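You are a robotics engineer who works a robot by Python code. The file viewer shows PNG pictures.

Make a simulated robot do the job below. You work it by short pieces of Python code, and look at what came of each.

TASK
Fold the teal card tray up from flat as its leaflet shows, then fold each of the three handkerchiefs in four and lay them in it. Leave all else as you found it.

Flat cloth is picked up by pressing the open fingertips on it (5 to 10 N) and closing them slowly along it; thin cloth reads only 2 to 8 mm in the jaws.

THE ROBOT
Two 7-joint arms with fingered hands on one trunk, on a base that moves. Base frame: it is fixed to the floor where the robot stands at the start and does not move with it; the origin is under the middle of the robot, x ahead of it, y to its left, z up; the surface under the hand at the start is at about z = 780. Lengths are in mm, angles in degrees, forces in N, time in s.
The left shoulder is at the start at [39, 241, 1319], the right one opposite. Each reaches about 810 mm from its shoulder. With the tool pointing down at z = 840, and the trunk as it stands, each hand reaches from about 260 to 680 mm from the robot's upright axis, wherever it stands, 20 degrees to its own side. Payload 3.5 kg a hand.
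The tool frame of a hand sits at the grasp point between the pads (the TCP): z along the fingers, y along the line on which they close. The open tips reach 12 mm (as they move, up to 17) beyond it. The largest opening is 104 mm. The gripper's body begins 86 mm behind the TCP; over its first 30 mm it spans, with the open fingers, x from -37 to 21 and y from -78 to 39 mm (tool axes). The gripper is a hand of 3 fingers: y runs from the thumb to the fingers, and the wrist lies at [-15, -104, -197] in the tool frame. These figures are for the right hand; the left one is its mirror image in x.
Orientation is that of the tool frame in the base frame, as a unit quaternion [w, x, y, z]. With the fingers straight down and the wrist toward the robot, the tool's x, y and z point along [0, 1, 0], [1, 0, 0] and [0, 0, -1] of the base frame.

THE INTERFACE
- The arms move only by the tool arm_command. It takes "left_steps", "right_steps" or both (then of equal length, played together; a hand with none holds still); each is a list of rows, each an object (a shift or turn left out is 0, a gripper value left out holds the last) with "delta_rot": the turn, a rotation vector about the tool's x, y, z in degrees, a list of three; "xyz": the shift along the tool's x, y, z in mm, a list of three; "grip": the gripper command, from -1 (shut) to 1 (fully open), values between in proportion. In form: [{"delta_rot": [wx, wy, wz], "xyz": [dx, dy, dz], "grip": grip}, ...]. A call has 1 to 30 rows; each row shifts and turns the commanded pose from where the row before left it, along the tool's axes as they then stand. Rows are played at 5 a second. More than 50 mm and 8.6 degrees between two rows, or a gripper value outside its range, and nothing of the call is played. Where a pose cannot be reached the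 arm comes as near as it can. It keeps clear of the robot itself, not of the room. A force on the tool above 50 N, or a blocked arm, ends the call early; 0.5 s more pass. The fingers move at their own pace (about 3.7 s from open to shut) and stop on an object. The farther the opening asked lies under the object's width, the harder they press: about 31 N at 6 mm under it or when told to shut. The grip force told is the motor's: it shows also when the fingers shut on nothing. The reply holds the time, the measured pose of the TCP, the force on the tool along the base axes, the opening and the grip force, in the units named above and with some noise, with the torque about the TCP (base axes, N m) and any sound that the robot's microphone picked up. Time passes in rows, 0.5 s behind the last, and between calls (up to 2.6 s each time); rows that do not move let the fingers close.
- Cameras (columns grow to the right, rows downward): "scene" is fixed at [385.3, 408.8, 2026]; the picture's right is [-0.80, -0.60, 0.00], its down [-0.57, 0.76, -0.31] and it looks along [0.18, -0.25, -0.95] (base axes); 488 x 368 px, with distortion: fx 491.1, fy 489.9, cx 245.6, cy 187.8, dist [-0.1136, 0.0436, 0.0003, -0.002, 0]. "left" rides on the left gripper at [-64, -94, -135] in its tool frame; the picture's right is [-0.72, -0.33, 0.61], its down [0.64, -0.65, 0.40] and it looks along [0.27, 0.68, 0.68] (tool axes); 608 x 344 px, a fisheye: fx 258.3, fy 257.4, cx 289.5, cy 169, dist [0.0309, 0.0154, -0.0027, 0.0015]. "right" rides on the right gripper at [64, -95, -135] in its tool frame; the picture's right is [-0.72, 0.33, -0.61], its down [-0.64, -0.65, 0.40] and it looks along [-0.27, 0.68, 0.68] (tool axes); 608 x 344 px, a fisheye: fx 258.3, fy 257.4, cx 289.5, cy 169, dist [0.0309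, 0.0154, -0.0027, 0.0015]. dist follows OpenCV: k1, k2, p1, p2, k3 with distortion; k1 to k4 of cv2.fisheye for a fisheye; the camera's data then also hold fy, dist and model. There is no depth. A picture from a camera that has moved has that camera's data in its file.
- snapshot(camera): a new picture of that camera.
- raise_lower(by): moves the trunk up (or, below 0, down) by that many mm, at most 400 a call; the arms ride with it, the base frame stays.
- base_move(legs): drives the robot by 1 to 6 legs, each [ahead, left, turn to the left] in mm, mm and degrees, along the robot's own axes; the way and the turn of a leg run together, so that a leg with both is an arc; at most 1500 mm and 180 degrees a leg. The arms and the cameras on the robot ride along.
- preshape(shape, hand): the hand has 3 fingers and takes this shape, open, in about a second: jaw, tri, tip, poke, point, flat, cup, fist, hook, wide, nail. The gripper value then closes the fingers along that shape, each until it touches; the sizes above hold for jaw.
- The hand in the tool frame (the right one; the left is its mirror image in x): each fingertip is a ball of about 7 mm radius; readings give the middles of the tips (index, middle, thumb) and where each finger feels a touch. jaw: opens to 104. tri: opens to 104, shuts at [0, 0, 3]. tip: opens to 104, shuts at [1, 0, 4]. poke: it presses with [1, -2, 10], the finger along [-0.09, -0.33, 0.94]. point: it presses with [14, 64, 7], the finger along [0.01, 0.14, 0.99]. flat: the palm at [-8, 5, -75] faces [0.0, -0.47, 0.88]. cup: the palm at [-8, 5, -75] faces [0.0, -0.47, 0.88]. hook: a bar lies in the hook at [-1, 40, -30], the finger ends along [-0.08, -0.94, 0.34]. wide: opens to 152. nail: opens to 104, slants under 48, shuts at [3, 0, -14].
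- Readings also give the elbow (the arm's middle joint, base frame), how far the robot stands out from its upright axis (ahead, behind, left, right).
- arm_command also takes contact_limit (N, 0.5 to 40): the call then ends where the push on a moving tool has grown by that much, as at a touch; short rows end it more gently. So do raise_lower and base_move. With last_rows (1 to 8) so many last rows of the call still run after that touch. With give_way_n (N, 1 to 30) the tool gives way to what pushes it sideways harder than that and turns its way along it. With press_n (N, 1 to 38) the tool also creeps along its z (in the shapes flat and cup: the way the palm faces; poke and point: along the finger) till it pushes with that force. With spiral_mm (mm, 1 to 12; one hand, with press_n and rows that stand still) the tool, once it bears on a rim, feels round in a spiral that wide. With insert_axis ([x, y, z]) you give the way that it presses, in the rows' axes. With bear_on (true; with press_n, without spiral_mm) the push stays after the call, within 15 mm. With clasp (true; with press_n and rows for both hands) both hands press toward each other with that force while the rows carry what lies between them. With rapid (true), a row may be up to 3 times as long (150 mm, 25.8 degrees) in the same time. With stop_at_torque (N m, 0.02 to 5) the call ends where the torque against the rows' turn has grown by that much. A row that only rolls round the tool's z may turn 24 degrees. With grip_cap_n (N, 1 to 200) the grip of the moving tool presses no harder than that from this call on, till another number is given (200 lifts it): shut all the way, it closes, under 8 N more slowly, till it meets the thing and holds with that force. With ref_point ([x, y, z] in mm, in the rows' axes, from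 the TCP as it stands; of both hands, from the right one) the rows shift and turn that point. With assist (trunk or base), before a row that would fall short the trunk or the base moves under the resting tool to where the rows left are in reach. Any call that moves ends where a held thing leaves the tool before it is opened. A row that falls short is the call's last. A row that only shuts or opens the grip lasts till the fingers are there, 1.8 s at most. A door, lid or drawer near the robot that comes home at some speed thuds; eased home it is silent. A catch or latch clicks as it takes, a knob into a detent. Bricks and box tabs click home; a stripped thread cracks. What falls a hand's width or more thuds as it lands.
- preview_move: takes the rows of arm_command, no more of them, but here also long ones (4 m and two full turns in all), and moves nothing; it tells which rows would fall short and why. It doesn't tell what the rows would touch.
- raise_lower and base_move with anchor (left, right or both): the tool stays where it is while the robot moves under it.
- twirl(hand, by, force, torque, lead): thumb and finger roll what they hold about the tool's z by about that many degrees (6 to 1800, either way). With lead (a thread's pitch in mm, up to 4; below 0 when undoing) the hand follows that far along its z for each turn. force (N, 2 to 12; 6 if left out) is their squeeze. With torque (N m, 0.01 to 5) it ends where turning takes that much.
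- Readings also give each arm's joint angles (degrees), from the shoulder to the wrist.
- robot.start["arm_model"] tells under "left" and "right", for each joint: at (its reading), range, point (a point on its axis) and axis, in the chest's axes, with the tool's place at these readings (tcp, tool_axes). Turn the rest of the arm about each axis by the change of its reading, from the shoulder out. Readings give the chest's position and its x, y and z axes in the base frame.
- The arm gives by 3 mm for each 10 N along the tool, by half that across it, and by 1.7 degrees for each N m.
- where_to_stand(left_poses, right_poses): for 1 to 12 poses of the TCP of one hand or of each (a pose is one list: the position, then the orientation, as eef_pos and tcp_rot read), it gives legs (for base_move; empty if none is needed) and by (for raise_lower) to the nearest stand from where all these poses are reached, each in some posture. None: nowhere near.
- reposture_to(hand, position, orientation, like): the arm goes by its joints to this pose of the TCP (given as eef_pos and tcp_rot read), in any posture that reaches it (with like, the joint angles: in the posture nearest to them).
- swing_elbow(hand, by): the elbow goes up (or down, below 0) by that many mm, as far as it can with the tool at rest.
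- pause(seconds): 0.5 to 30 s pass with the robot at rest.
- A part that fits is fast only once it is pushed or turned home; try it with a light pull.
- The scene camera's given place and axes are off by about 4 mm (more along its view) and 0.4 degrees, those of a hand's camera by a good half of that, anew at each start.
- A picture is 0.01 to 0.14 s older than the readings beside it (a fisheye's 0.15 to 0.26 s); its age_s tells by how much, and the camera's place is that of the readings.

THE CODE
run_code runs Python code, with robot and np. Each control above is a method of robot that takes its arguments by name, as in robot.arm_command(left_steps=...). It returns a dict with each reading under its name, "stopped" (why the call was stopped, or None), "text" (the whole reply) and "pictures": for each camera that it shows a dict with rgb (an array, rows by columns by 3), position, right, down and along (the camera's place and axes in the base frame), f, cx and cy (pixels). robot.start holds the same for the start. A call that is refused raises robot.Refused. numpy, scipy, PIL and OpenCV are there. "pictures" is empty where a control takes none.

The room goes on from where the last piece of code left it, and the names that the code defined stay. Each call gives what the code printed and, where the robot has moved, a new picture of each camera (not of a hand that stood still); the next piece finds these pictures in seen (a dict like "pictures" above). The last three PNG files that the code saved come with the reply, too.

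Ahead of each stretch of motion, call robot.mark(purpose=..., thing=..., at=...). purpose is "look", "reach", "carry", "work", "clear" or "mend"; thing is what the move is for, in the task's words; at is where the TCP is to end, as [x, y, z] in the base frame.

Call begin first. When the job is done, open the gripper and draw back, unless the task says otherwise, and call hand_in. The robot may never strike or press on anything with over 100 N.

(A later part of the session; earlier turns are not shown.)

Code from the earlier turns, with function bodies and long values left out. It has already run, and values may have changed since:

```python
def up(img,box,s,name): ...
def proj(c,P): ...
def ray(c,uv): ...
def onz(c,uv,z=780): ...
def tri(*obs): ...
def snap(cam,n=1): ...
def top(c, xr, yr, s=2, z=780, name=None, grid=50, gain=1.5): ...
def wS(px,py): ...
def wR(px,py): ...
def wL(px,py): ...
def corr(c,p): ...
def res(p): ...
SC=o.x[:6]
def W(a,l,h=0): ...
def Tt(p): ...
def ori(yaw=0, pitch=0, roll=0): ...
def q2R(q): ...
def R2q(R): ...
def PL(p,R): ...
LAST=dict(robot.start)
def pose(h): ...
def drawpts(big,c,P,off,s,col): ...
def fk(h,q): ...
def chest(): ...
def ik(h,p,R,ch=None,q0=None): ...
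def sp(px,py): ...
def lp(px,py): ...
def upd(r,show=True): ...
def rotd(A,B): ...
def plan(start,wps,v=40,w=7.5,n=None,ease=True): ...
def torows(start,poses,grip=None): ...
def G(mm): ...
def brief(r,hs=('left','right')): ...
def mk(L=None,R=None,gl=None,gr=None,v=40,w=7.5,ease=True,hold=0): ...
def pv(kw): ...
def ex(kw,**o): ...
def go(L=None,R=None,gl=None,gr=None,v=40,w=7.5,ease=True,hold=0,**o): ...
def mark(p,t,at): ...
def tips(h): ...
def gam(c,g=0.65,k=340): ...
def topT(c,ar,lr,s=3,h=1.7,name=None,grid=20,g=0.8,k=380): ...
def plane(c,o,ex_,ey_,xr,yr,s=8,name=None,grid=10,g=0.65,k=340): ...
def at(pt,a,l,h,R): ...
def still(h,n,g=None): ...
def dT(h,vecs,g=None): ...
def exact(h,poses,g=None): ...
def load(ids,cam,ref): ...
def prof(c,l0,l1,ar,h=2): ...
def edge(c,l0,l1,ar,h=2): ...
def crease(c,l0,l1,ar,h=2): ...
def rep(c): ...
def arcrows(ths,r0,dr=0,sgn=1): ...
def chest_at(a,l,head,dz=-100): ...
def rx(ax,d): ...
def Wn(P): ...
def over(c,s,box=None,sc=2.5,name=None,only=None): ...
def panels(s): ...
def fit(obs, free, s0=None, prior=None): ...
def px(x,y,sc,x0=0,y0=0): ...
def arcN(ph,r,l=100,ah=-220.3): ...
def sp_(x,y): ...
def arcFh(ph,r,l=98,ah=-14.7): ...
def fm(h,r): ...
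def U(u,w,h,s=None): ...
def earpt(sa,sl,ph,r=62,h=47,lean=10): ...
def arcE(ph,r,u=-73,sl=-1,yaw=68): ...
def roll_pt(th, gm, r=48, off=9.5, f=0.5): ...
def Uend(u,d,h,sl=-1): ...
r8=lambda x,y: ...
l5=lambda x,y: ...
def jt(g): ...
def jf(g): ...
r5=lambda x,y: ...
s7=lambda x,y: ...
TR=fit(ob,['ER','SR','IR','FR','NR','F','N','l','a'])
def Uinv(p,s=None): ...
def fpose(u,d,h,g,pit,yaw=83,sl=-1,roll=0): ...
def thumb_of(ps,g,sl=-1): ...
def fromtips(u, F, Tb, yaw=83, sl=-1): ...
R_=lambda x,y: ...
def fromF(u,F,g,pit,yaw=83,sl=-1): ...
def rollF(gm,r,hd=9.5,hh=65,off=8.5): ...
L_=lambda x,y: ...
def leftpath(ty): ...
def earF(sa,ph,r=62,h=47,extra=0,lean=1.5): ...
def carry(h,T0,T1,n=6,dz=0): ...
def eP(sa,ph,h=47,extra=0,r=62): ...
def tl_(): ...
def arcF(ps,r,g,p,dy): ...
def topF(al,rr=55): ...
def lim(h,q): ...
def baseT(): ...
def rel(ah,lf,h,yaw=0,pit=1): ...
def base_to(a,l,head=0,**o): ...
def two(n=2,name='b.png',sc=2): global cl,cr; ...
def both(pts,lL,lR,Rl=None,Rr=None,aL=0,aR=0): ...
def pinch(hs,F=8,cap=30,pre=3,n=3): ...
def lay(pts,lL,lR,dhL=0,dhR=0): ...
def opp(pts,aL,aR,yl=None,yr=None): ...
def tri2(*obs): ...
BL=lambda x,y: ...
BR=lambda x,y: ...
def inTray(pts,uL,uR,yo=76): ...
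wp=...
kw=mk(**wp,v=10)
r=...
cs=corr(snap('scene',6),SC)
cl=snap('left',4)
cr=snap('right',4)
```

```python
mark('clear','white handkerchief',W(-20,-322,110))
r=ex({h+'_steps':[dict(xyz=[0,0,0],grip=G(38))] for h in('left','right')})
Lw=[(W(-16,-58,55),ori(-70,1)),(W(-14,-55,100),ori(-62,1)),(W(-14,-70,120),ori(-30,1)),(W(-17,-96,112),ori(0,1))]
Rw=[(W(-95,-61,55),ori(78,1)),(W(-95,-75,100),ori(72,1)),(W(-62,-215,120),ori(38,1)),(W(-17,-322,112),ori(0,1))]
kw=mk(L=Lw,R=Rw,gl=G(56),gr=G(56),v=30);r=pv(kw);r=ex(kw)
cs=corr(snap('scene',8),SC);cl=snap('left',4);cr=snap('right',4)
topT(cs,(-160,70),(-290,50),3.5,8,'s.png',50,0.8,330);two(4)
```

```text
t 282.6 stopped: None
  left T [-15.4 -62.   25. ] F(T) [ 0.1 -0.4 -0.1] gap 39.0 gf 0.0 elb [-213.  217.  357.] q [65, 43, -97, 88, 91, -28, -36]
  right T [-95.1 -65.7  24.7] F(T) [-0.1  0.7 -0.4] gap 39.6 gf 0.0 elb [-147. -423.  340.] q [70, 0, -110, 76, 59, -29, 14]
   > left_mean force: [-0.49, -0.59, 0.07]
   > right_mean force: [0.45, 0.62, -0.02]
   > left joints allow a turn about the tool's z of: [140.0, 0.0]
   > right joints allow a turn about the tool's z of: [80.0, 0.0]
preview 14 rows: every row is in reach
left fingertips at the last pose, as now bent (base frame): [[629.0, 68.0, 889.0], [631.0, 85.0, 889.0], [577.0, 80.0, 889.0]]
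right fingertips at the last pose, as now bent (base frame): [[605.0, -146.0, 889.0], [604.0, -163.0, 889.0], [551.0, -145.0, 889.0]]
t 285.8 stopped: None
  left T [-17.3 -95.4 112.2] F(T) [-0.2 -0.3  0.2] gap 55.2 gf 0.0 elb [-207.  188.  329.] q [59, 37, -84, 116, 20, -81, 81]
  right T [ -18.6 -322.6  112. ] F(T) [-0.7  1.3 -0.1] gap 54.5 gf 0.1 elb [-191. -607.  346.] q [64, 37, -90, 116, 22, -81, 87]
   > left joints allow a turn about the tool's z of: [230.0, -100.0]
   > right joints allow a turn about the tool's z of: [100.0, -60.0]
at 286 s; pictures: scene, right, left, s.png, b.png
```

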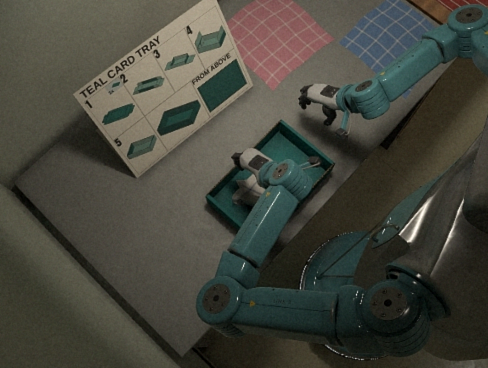

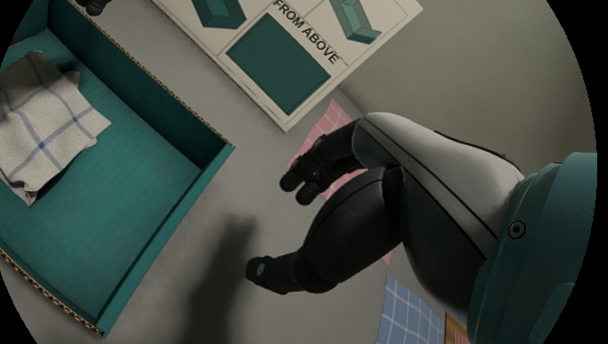

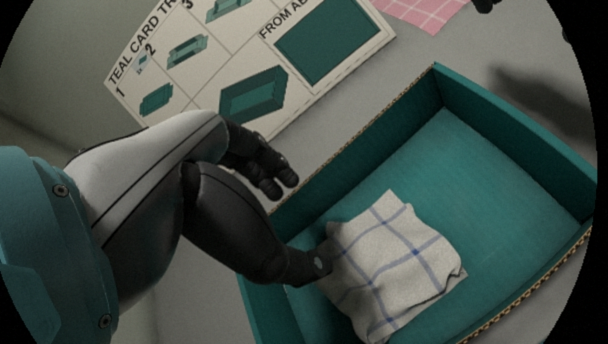

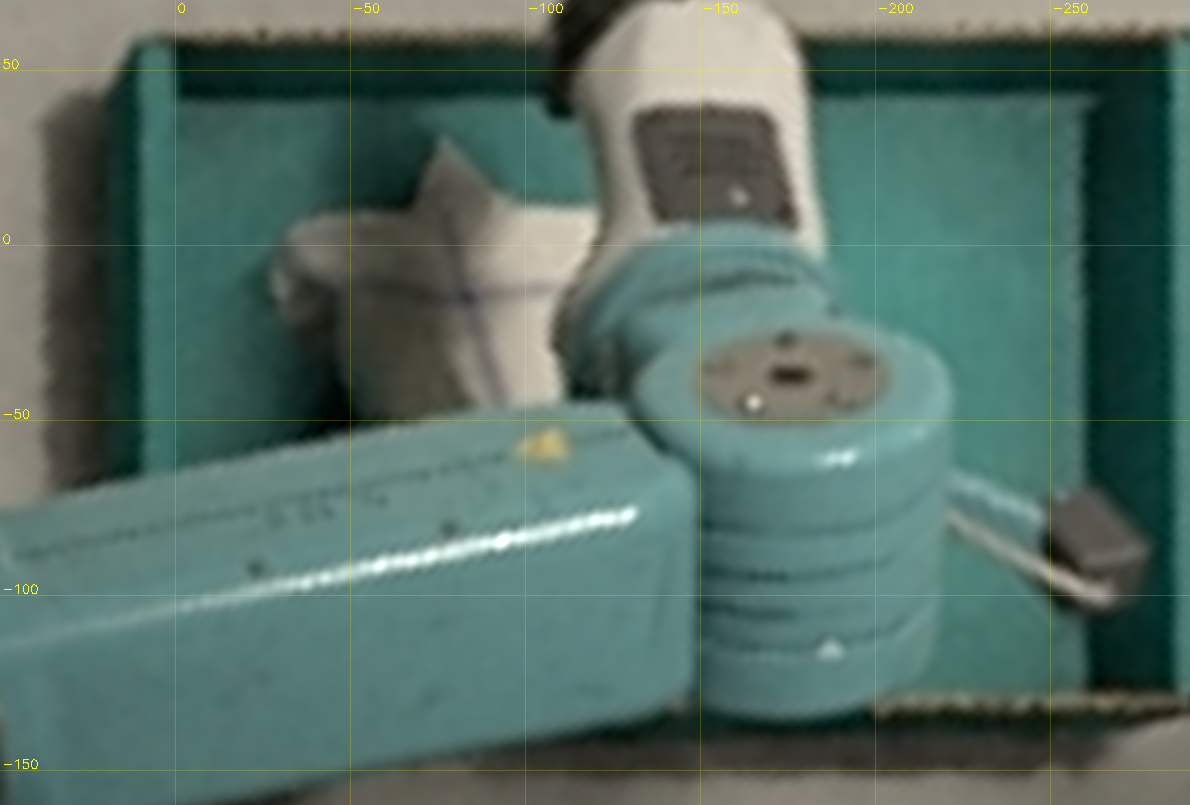

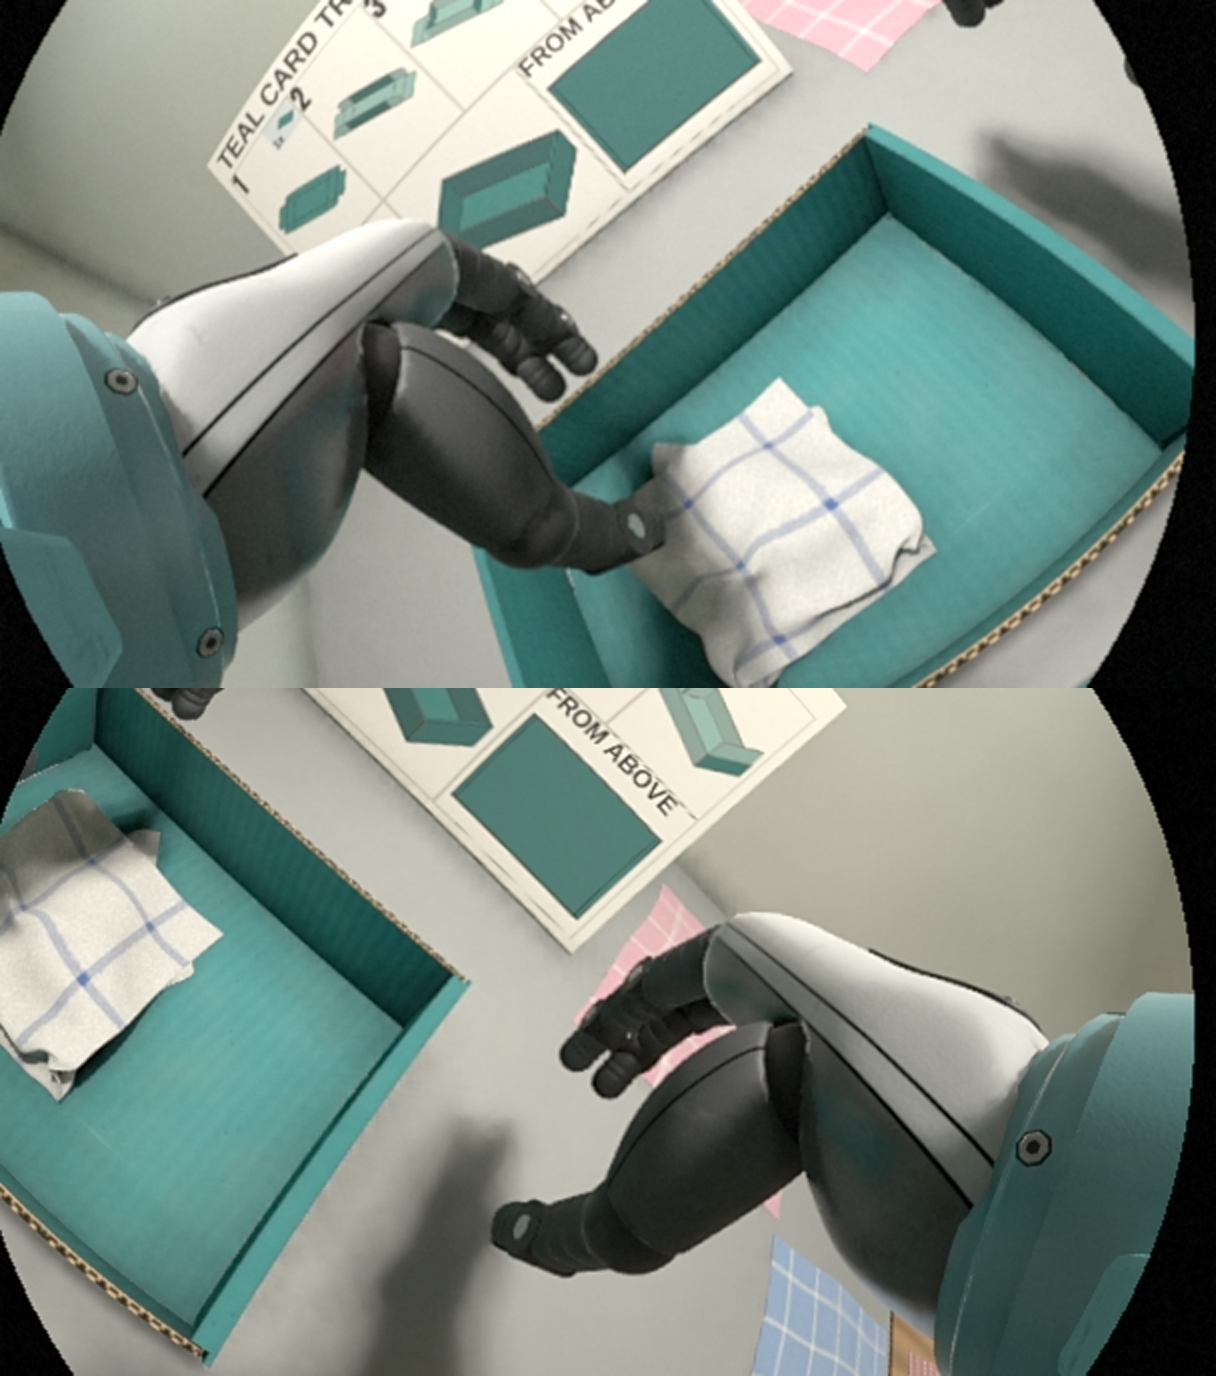

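```python
cl=snap('left',10);cr=snap('right',10)
up(gam(cl,0.7,340),(300,170,490,344),6,'l.png');up(gam(cr,0.7,340),(0,35,130,220),6,'r.png')
print('corner top',tri2(BL(780,379),BR(222,934)))
print('corner2',tri2(BL(824,408),BR(193,975)))
print('x1',tri2(BL(768,446),BR(150,928)),'x2',tri2(BL(831,505),BR(83,979)),'x3',tri2(BL(689,504),BR(92,861)),'x4',tri2(BL(739,566),BR(22,910)))
print('near corner',tri2(BL(938,553),BR(62,1101)),'poke',tri2(BL(654,444),BR(160,832),(cs,proj(cs,W(32,-76,8))[0])))
```

```text
corner top (array([  18.8, -152.8,   -3.7]), [0.3, 0.3])
corner2 (array([ -11.4, -161.5,   -0.9]), [0.0, 0.0])
x1 (array([ -11. , -127.9,    3.7]), [0.3, 0.3]) x2 (array([ -59.8, -139.2,   26.1]), [0.2, 0.2]) x3 (array([-12.8, -79.1,  11.1]), [0.9, 0.9]) x4 (array([-59.3, -91.5,  26.3]), [0.1, 0.1])
near corner (array([-100. , -163.6,    3.6]), [0.8, 0.8]) poke (array([ 33.9, -76.7,   1.6]), [2.4, 1.9, 0.9])
at 286 s; pictures: l.png, r.png
```

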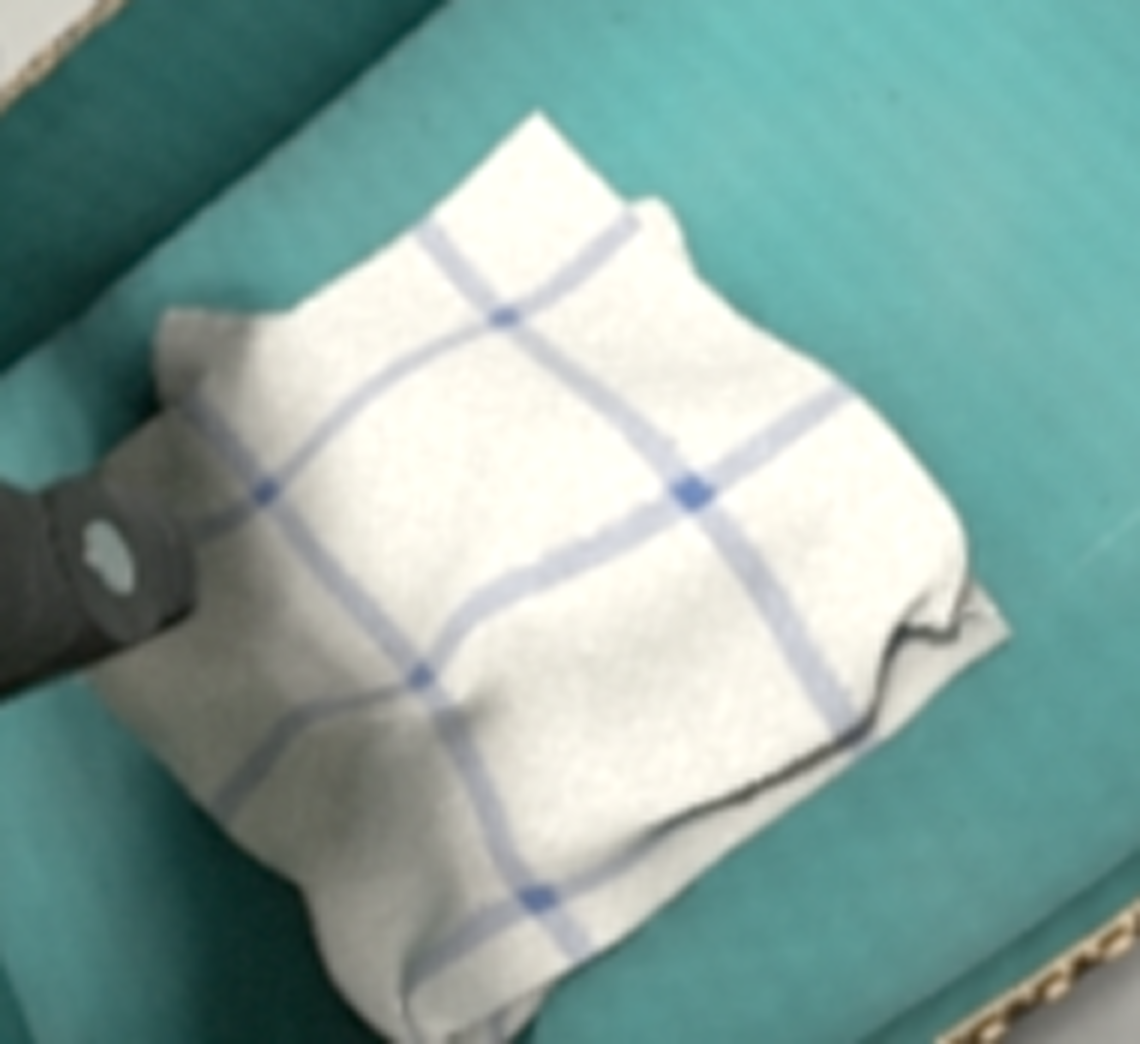

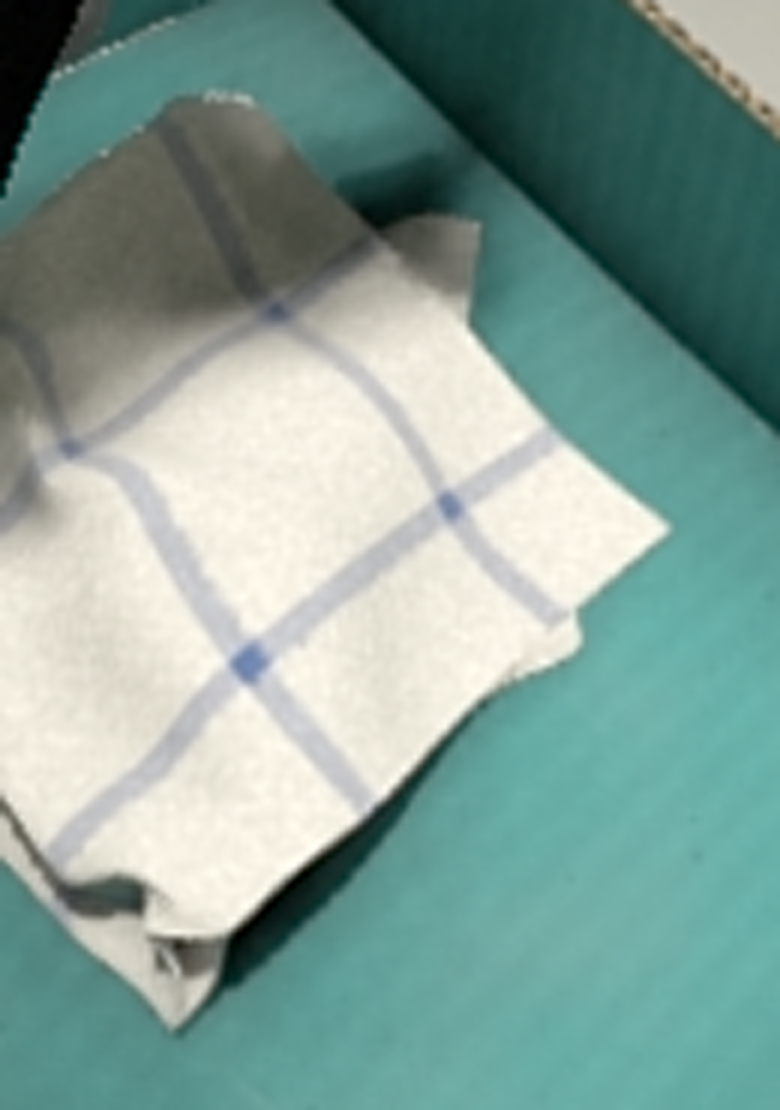

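```python
G0=42
PL2=(W(-4,-145,18),ori(-82,1));PR2=(W(-82,-152,18),ori(78,1))
Lw=[(W(-6,-118,100),ori(-50,1)),(W(-4,-144,58),ori(-82,1)),PL2];Rw=[(W(-62,-225,112),ori(48,1)),(W(-82,-156,66),ori(78,1)),PR2]
kw=mk(L=Lw,R=Rw,gl=G(G0),gr=G(G0),v=26);r=pv(kw)
if 'every row is in reach' in r['text']:
    mark('mend','white handkerchief',PR2[0]);r=ex(kw)
    two(3)
```

```text
preview 14 rows: every row is in reach
left fingertips at the last pose, as now bent (base frame): [[607.0, -9.0, 795.0], [624.0, -9.0, 795.0], [611.0, 62.0, 794.0]]
right fingertips at the last pose, as now bent (base frame): [[540.0, 63.0, 795.0], [556.0, 58.0, 795.0], [523.0, -6.0, 794.0]]
t 289.0 stopped: None
  left T [  -3.6 -145.3   17.8] F(T) [ 0.  -0.1  0.8] gap 40.1 gf 0.0 elb [-174.  145.  341.] q [67, 28, -97, 75, 101, -35, -51]
  right T [ -81.4 -151.4   17.5] F(T) [-0.6  0.5 -0.1] gap 41.0 gf 0.1 elb [-140. -494.  358.] q [74, 13, -115, 87, 57, -24, 14]
   > left joints allow a turn about the tool's z of: [60.0, -10.0]
   > right joints allow a turn about the tool's z of: [120.0, 0.0]
at 289 s; pictures: scene, right, left, b.png
```

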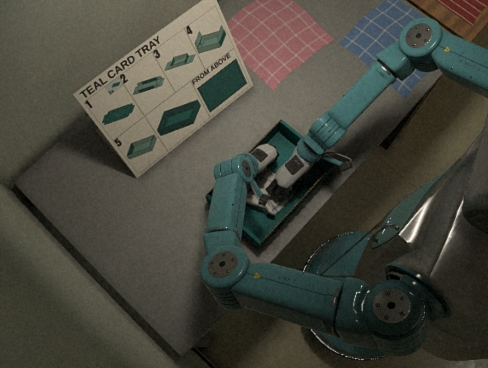

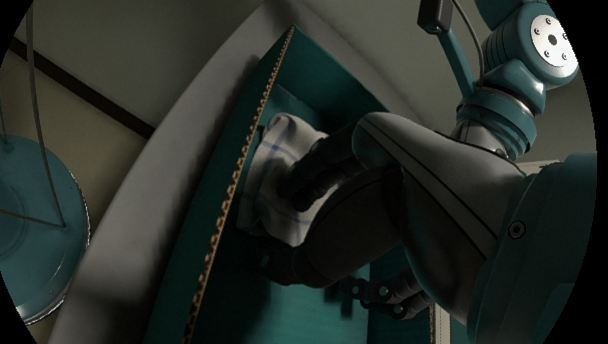

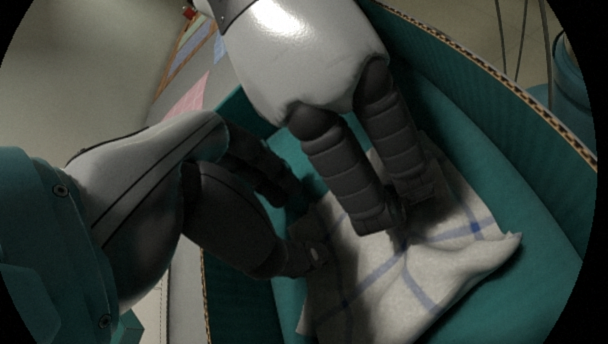

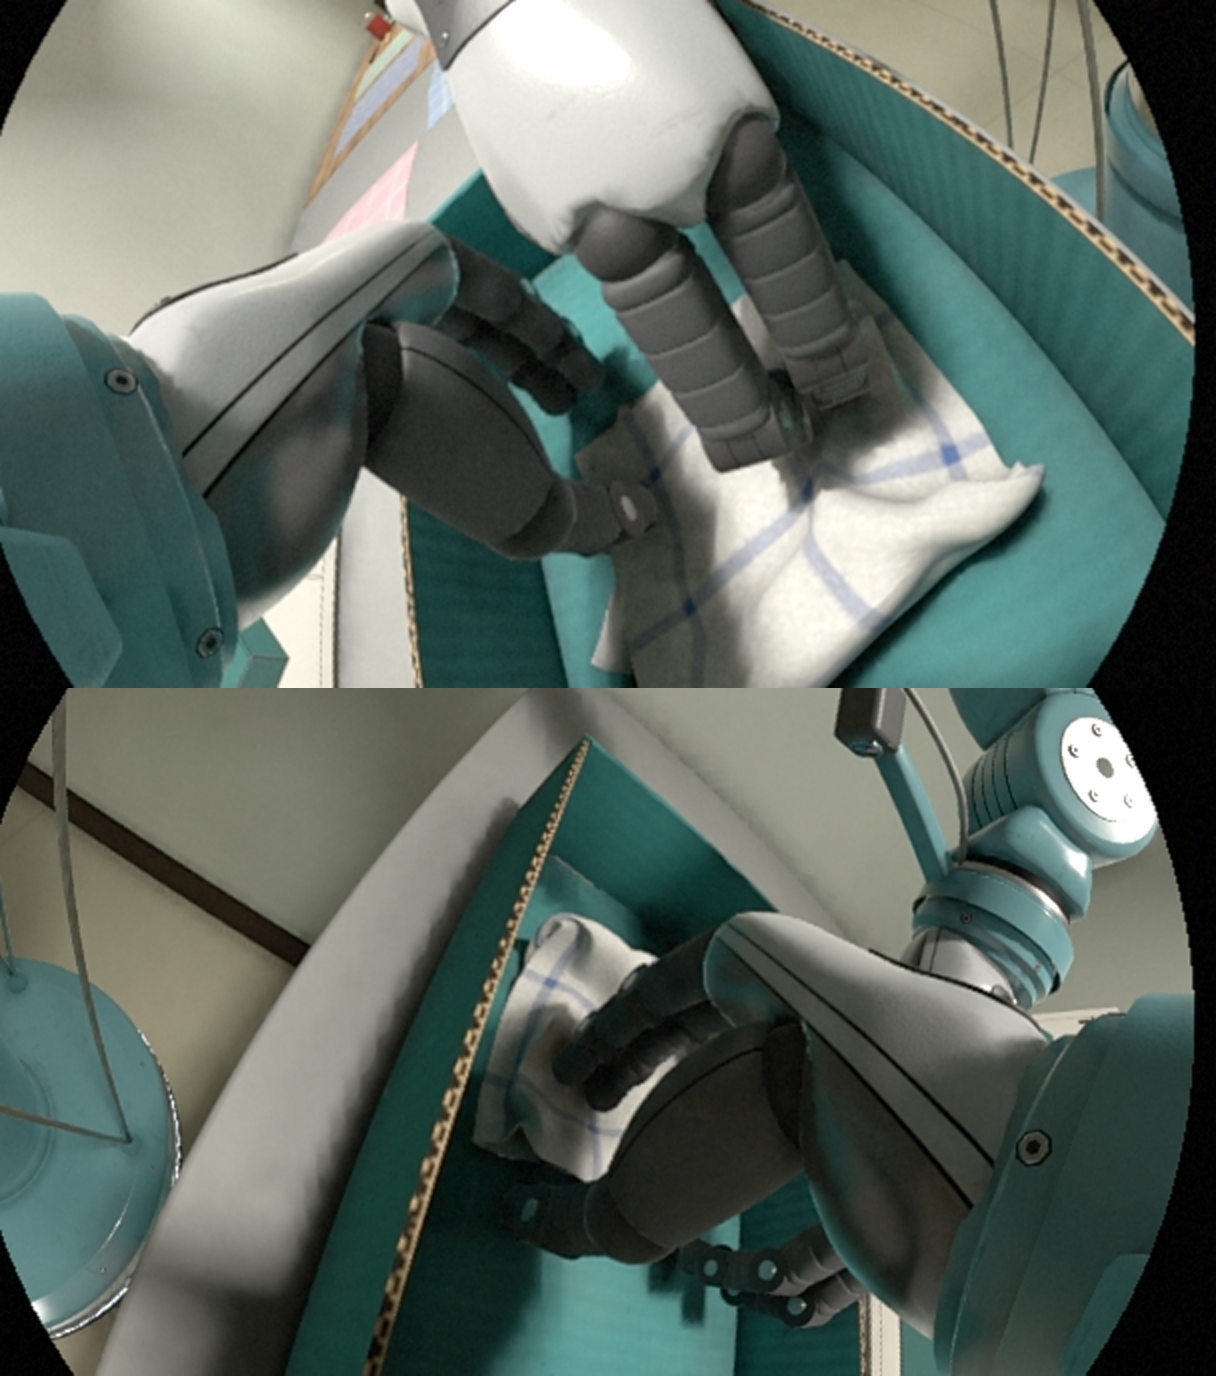

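```python
r=pinch(('left','right'),F=7)
r=go(L=[(W(-4,-145,35),ori(-82,1)),(W(-4,-135,95),ori(-80,1))],R=[(W(-82,-151,35),ori(78,1)),(W(-82,-138,95),ori(78,1))],v=14)
print(LAST['left_fingertips'],LAST['right_fingertips'])
two(3);cs=corr(snap('scene',4),SC);topT(cs,(-160,70),(-290,50),3,8,'s.png',50,0.8,330)
```

```text
t 293.1 stopped: None
  left T [  -3.6 -146.2   15.3] F(T) [-1.6 -1.3  8.4] gap 0.0 gf 30.3 elb [-175.  144.  339.] q [66, 27, -97, 74, 101, -35, -51]
  right T [ -80.8 -150.2   14.9] F(T) [0.5 1.4 7.6] gap 0.0 gf 30.3 elb [-141. -493.  355.] q [73, 13, -115, 86, 57, -23, 14]
   > left_mean force: [-0.81, 0.58, 6.4]
   > right_mean force: [0.4, 1.02, 6.52]
   > left joints allow a turn about the tool's z of: [50.0, -10.0]
   > right joints allow a turn about the tool's z of: [110.0, 0.0]
left [[-5.8, -0.7, 2.4], [10.6, -1.8, 1.9], [2.1, -4.5, 1.8]]
right [[5.5, 5.3, 3.0], [-13.9, 4.5, 3.1], [-1.0, -4.5, 3.4]]
t 294.9 stopped: None
  left T [  -3.5 -134.    91.7] F(T) [-1.1 -0.4 -0.1] gap 0.0 gf 29.6 elb [-171.  178.  387.] q [76, 35, -98, 88, 97, -38, -37]
  right T [ -82.5 -138.4   91.2] F(T) [ 0.3  0.9 -0.4] gap 0.0 gf 30.0 elb [-127. -500.  399.] q [82, 15, -111, 96, 62, -32, 17]
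   > left joints allow a turn about the tool's z of: [130.0, -10.0]
   > right joints allow a turn about the tool's z of: [140.0, 0.0]
[[-5.8, -0.7, 2.4], [10.6, -1.8, 1.9], [2.1, -4.5, 1.8]] [[5.5, 5.3, 3.0], [-13.9, 4.5, 3.1], [-1.2, -2.3, 2.0]]
at 297 s; pictures: scene, right, left, b.png, s.png
```

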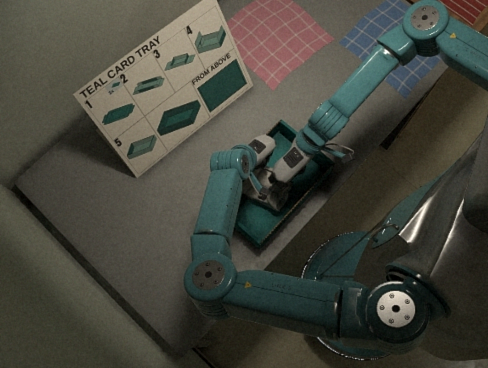

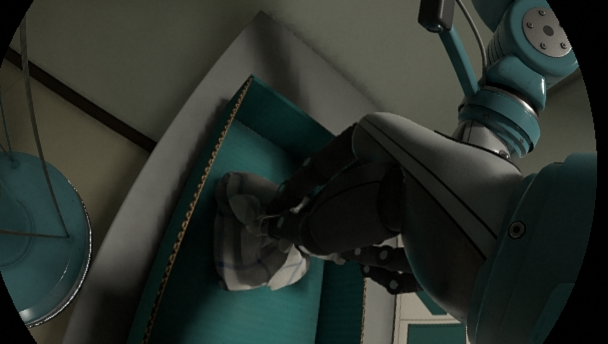

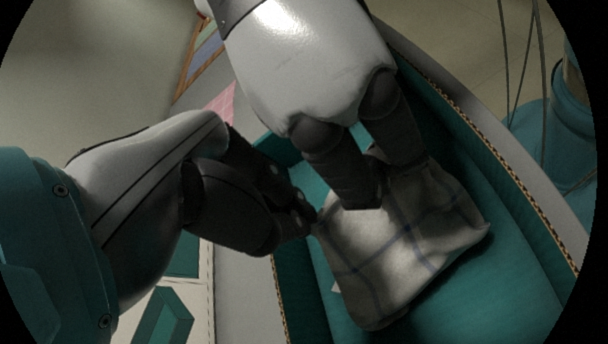

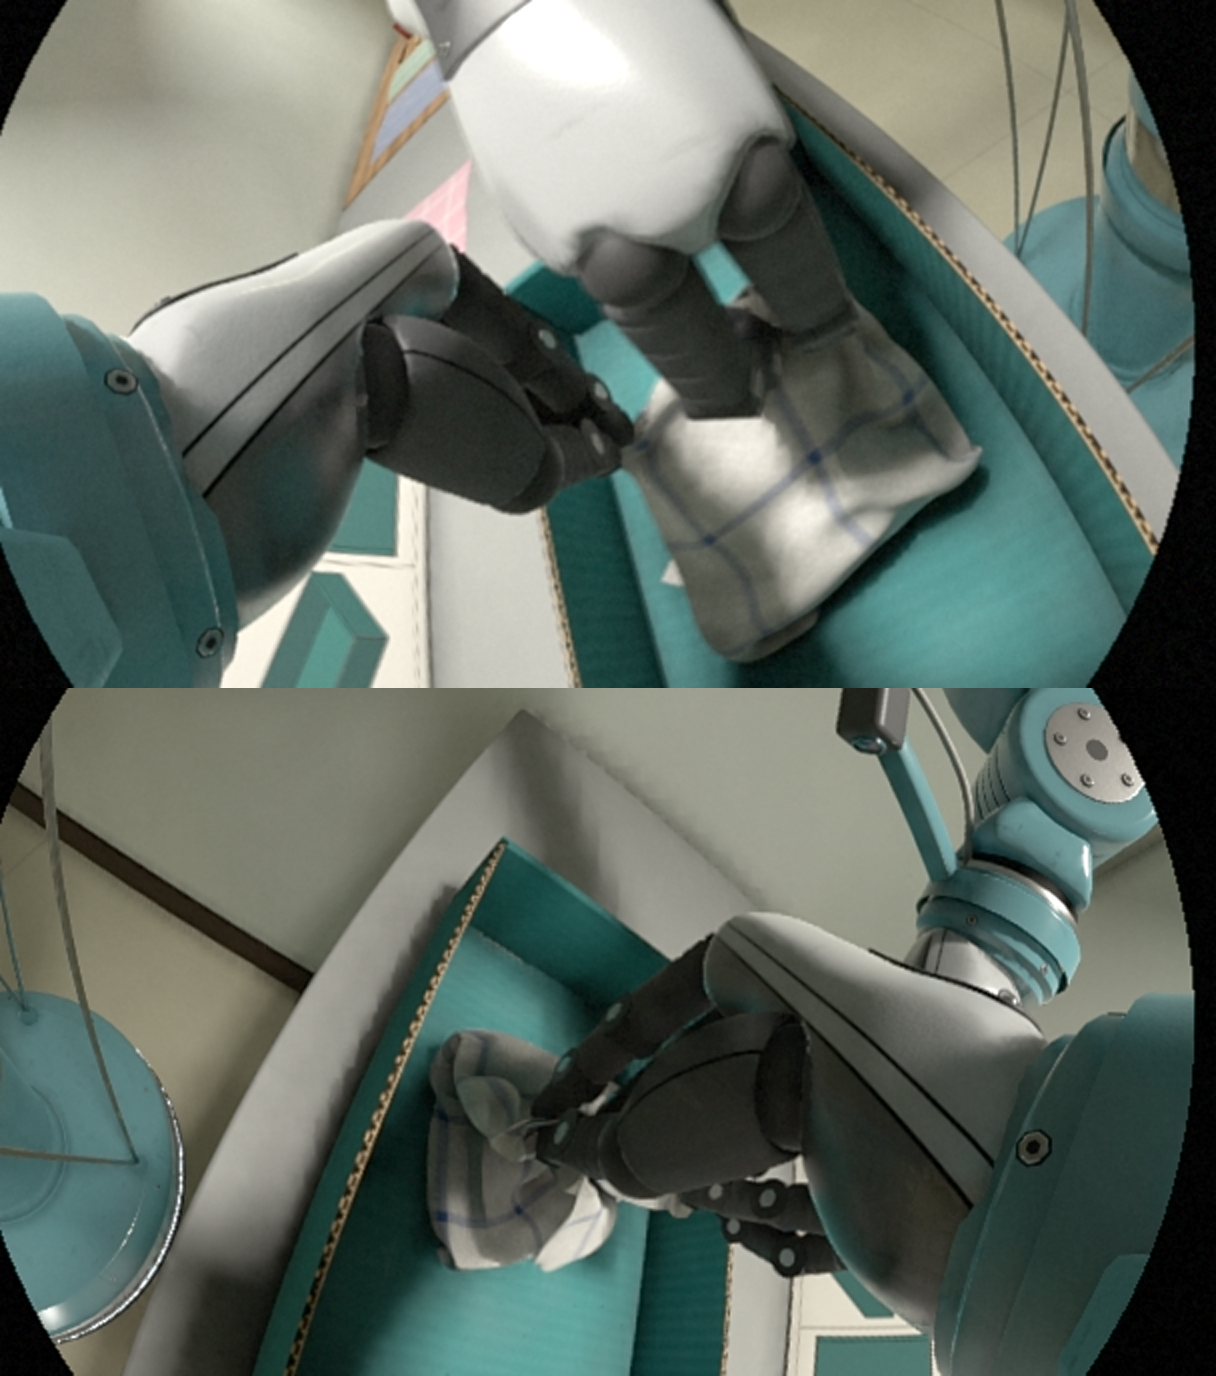

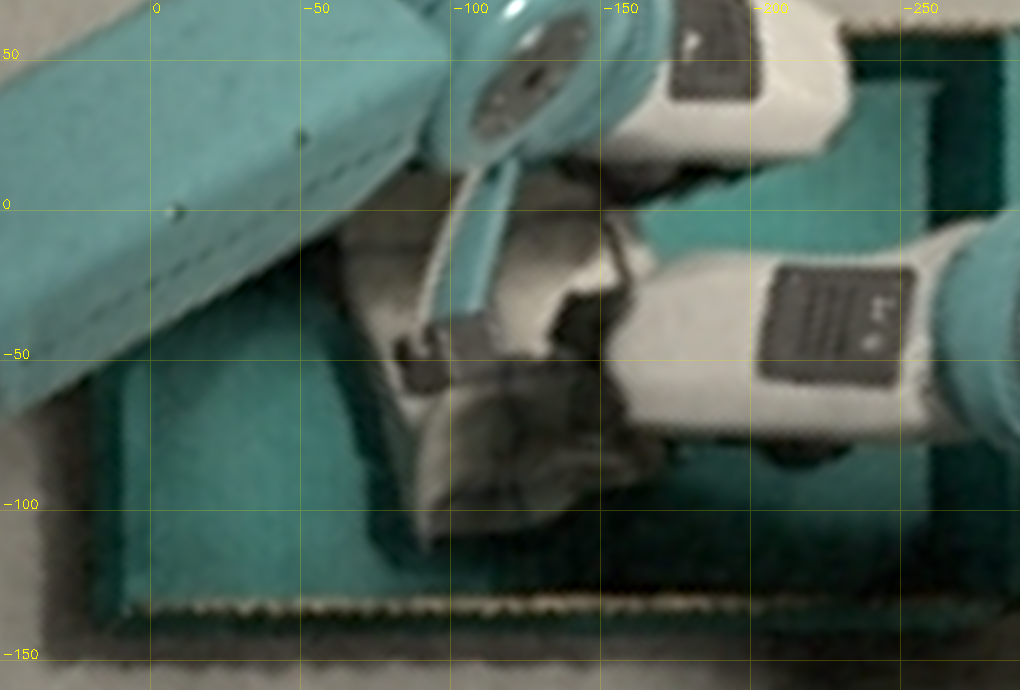

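```python
YO=78
r=go(**opp([(-140,170),(-165,255)],-8,-86),v=20)
two(3);cs=corr(snap('scene',4),SC);up(gam(cs),(190,90,360,260),6,'s.png')
```

```text
t 301.6 stopped: None
  left T [  -7.8 -165.4  254.9] F(T) [-0.3 -0.2 -0.1] gap 0.0 gf 29.7 elb [-157.  184.  469.] q [93, 36, -93, 102, 98, -50, -16]
  right T [ -85.6 -165.4  255. ] F(T) [-0.7  1.   0. ] gap 0.0 gf 30.4 elb [-129. -548.  499.] q [100, 24, -101, 113, 82, -42, 15]
   > left joints allow a turn about the tool's z of: [150.0, -70.0]
   > right joints allow a turn about the tool's z of: [140.0, -90.0]
at 303 s; pictures: scene, right, left, b.png, s.png
```

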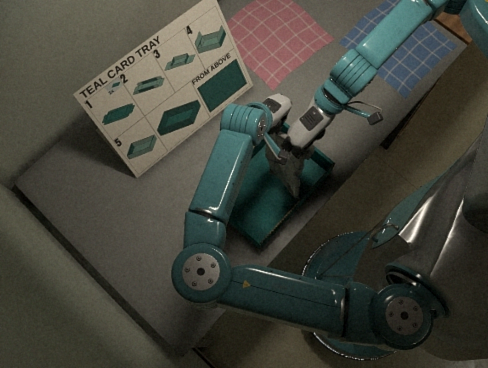

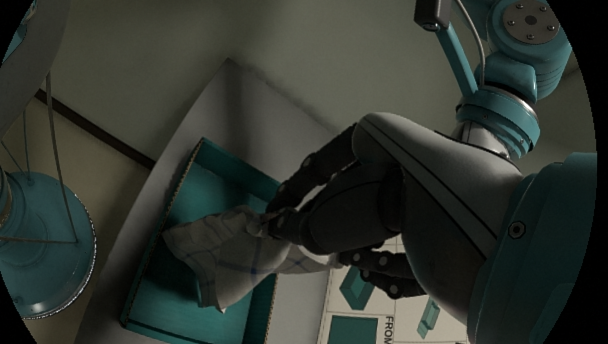

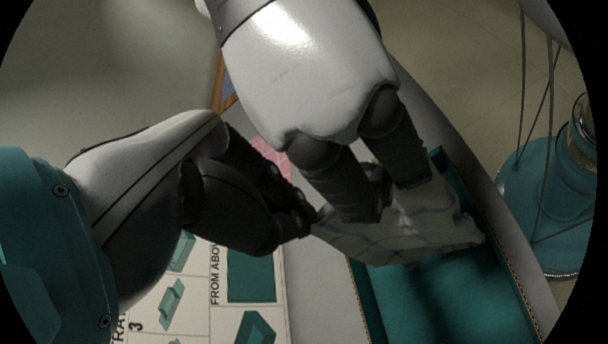

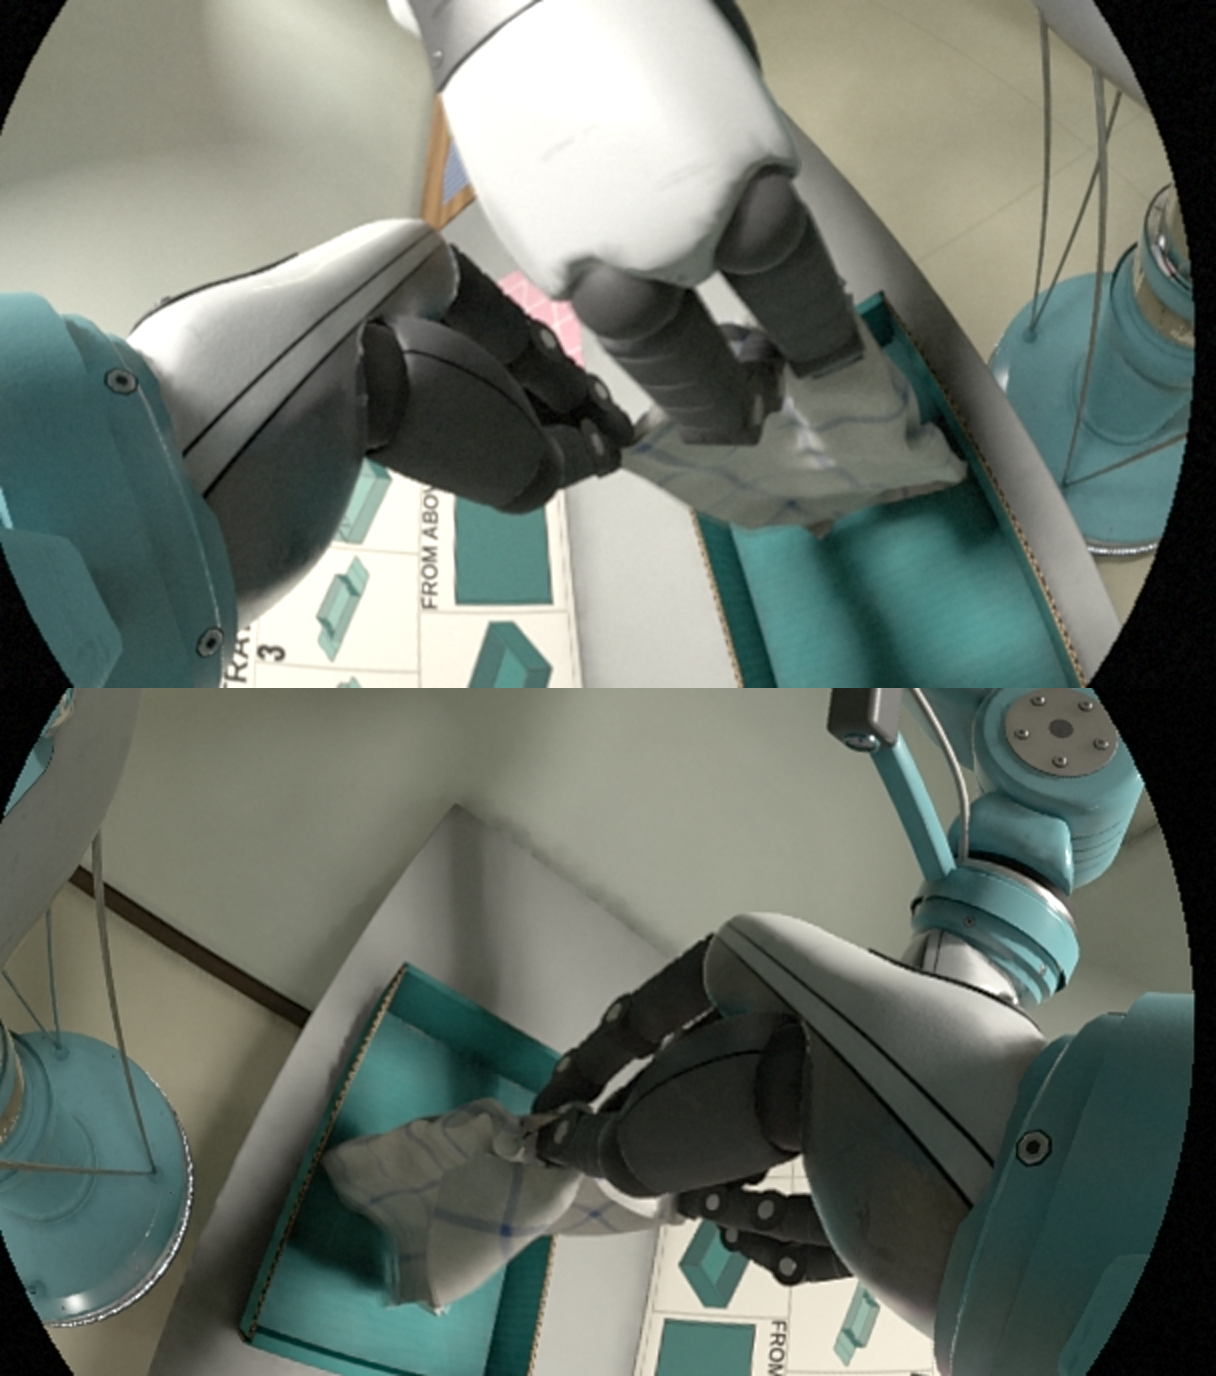

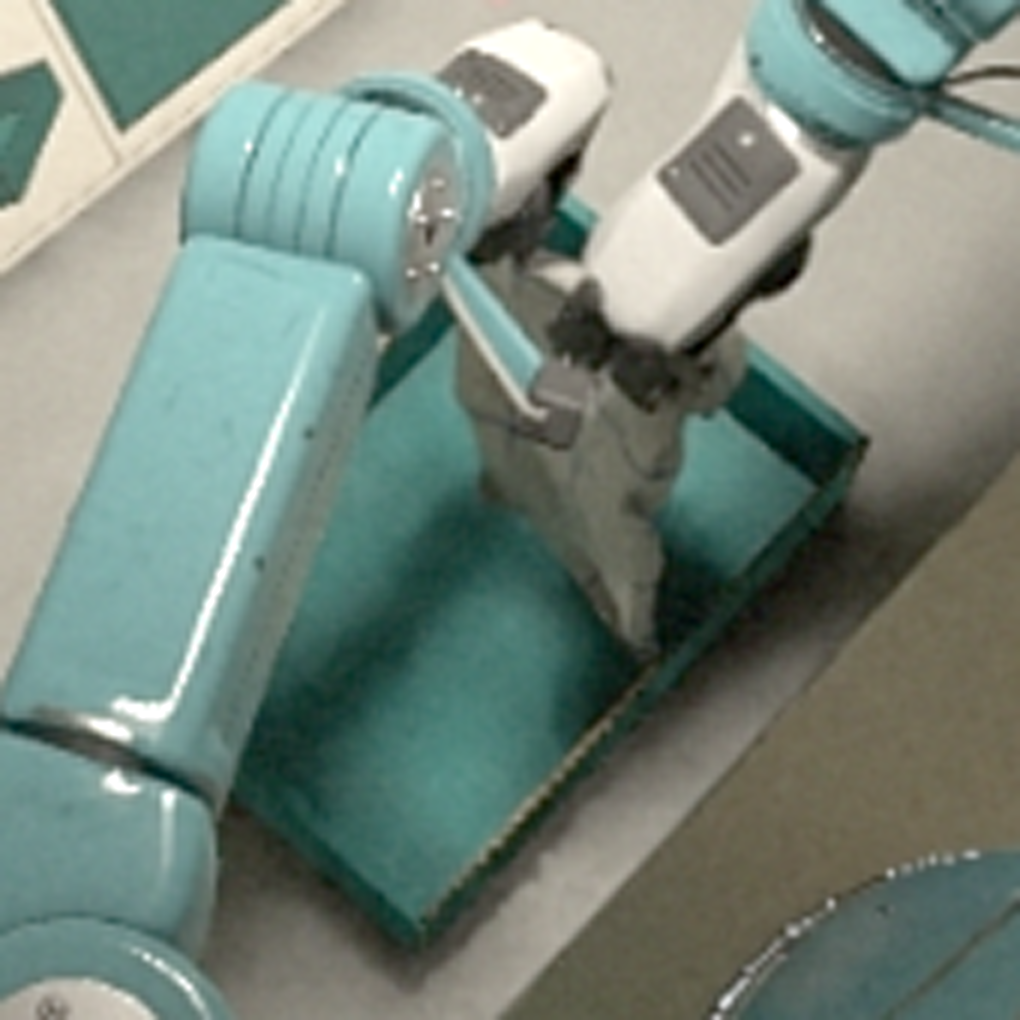

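```python
mark('mend','white handkerchief',W(-90,-565,22))
YO=76
r=go(**opp([(-190,200),(-215,130)],-10,-89),v=20)
a0,l0,h0=baseT()
r=base_to(a0,l0-255,0)
tl=Tt(pose('left')[0]);print(tl)
kw=mk(**opp([(tl[1]-50,72),(tl[1]-80,36),(-568,22)],-10,-90),v=14);r=pv(kw)
two(2);cs=corr(snap('scene',4),SC);up(gam(cs),(230,40,420,220),5,'s.png')
```

```text
t 305.2 stopped: None
  left T [ -10.8 -215.1  130. ] F(T) [-0.6 -0.2  0.4] gap 0.0 gf 30.3 elb [-141.  132.  408.] q [82, 25, -101, 92, 84, -37, -11]
  right T [ -88.8 -216.1  130.1] F(T) [-0.   1.   0.3] gap 0.0 gf 29.8 elb [-146. -580.  429.] q [87, 31, -111, 112, 62, -33, 18]
   > left joints allow a turn about the tool's z of: [90.0, 0.0]
   > right joints allow a turn about the tool's z of: [140.0, -10.0]
t 307.4 stopped: None
  left T [ -10.6 -475.3  130.4] F(T) [-1.  -0.4 -0.2] gap 0.0 gf 30.0 elb [-140. -127.  408.] q [82, 25, -101, 92, 84, -37, -11]
  right T [ -89.3 -475.1  130.3] F(T) [ 0.7  0.9 -0.4] gap 0.0 gf 30.2 elb [-148. -839.  429.] q [87, 31, -111, 112, 62, -33, 18]
base [-4.680e+02 -4.666e+02 -1.000e-01] [500.0, 240.0, 410.0, 440.0]
[ -10.56449142 -475.26228708  130.4       ]
preview 12 rows: every row is in reach
left fingertips at the last pose, as now bent (base frame): [[553.0, -393.0, 800.0], [570.0, -389.0, 801.0], [560.0, -388.0, 801.0]]
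right fingertips at the last pose, as now bent (base frame): [[477.0, -376.0, 800.0], [494.0, -386.0, 800.0], [480.0, -387.0, 801.0]]
at 307 s; pictures: scene, right, left, b.png, s.png
```

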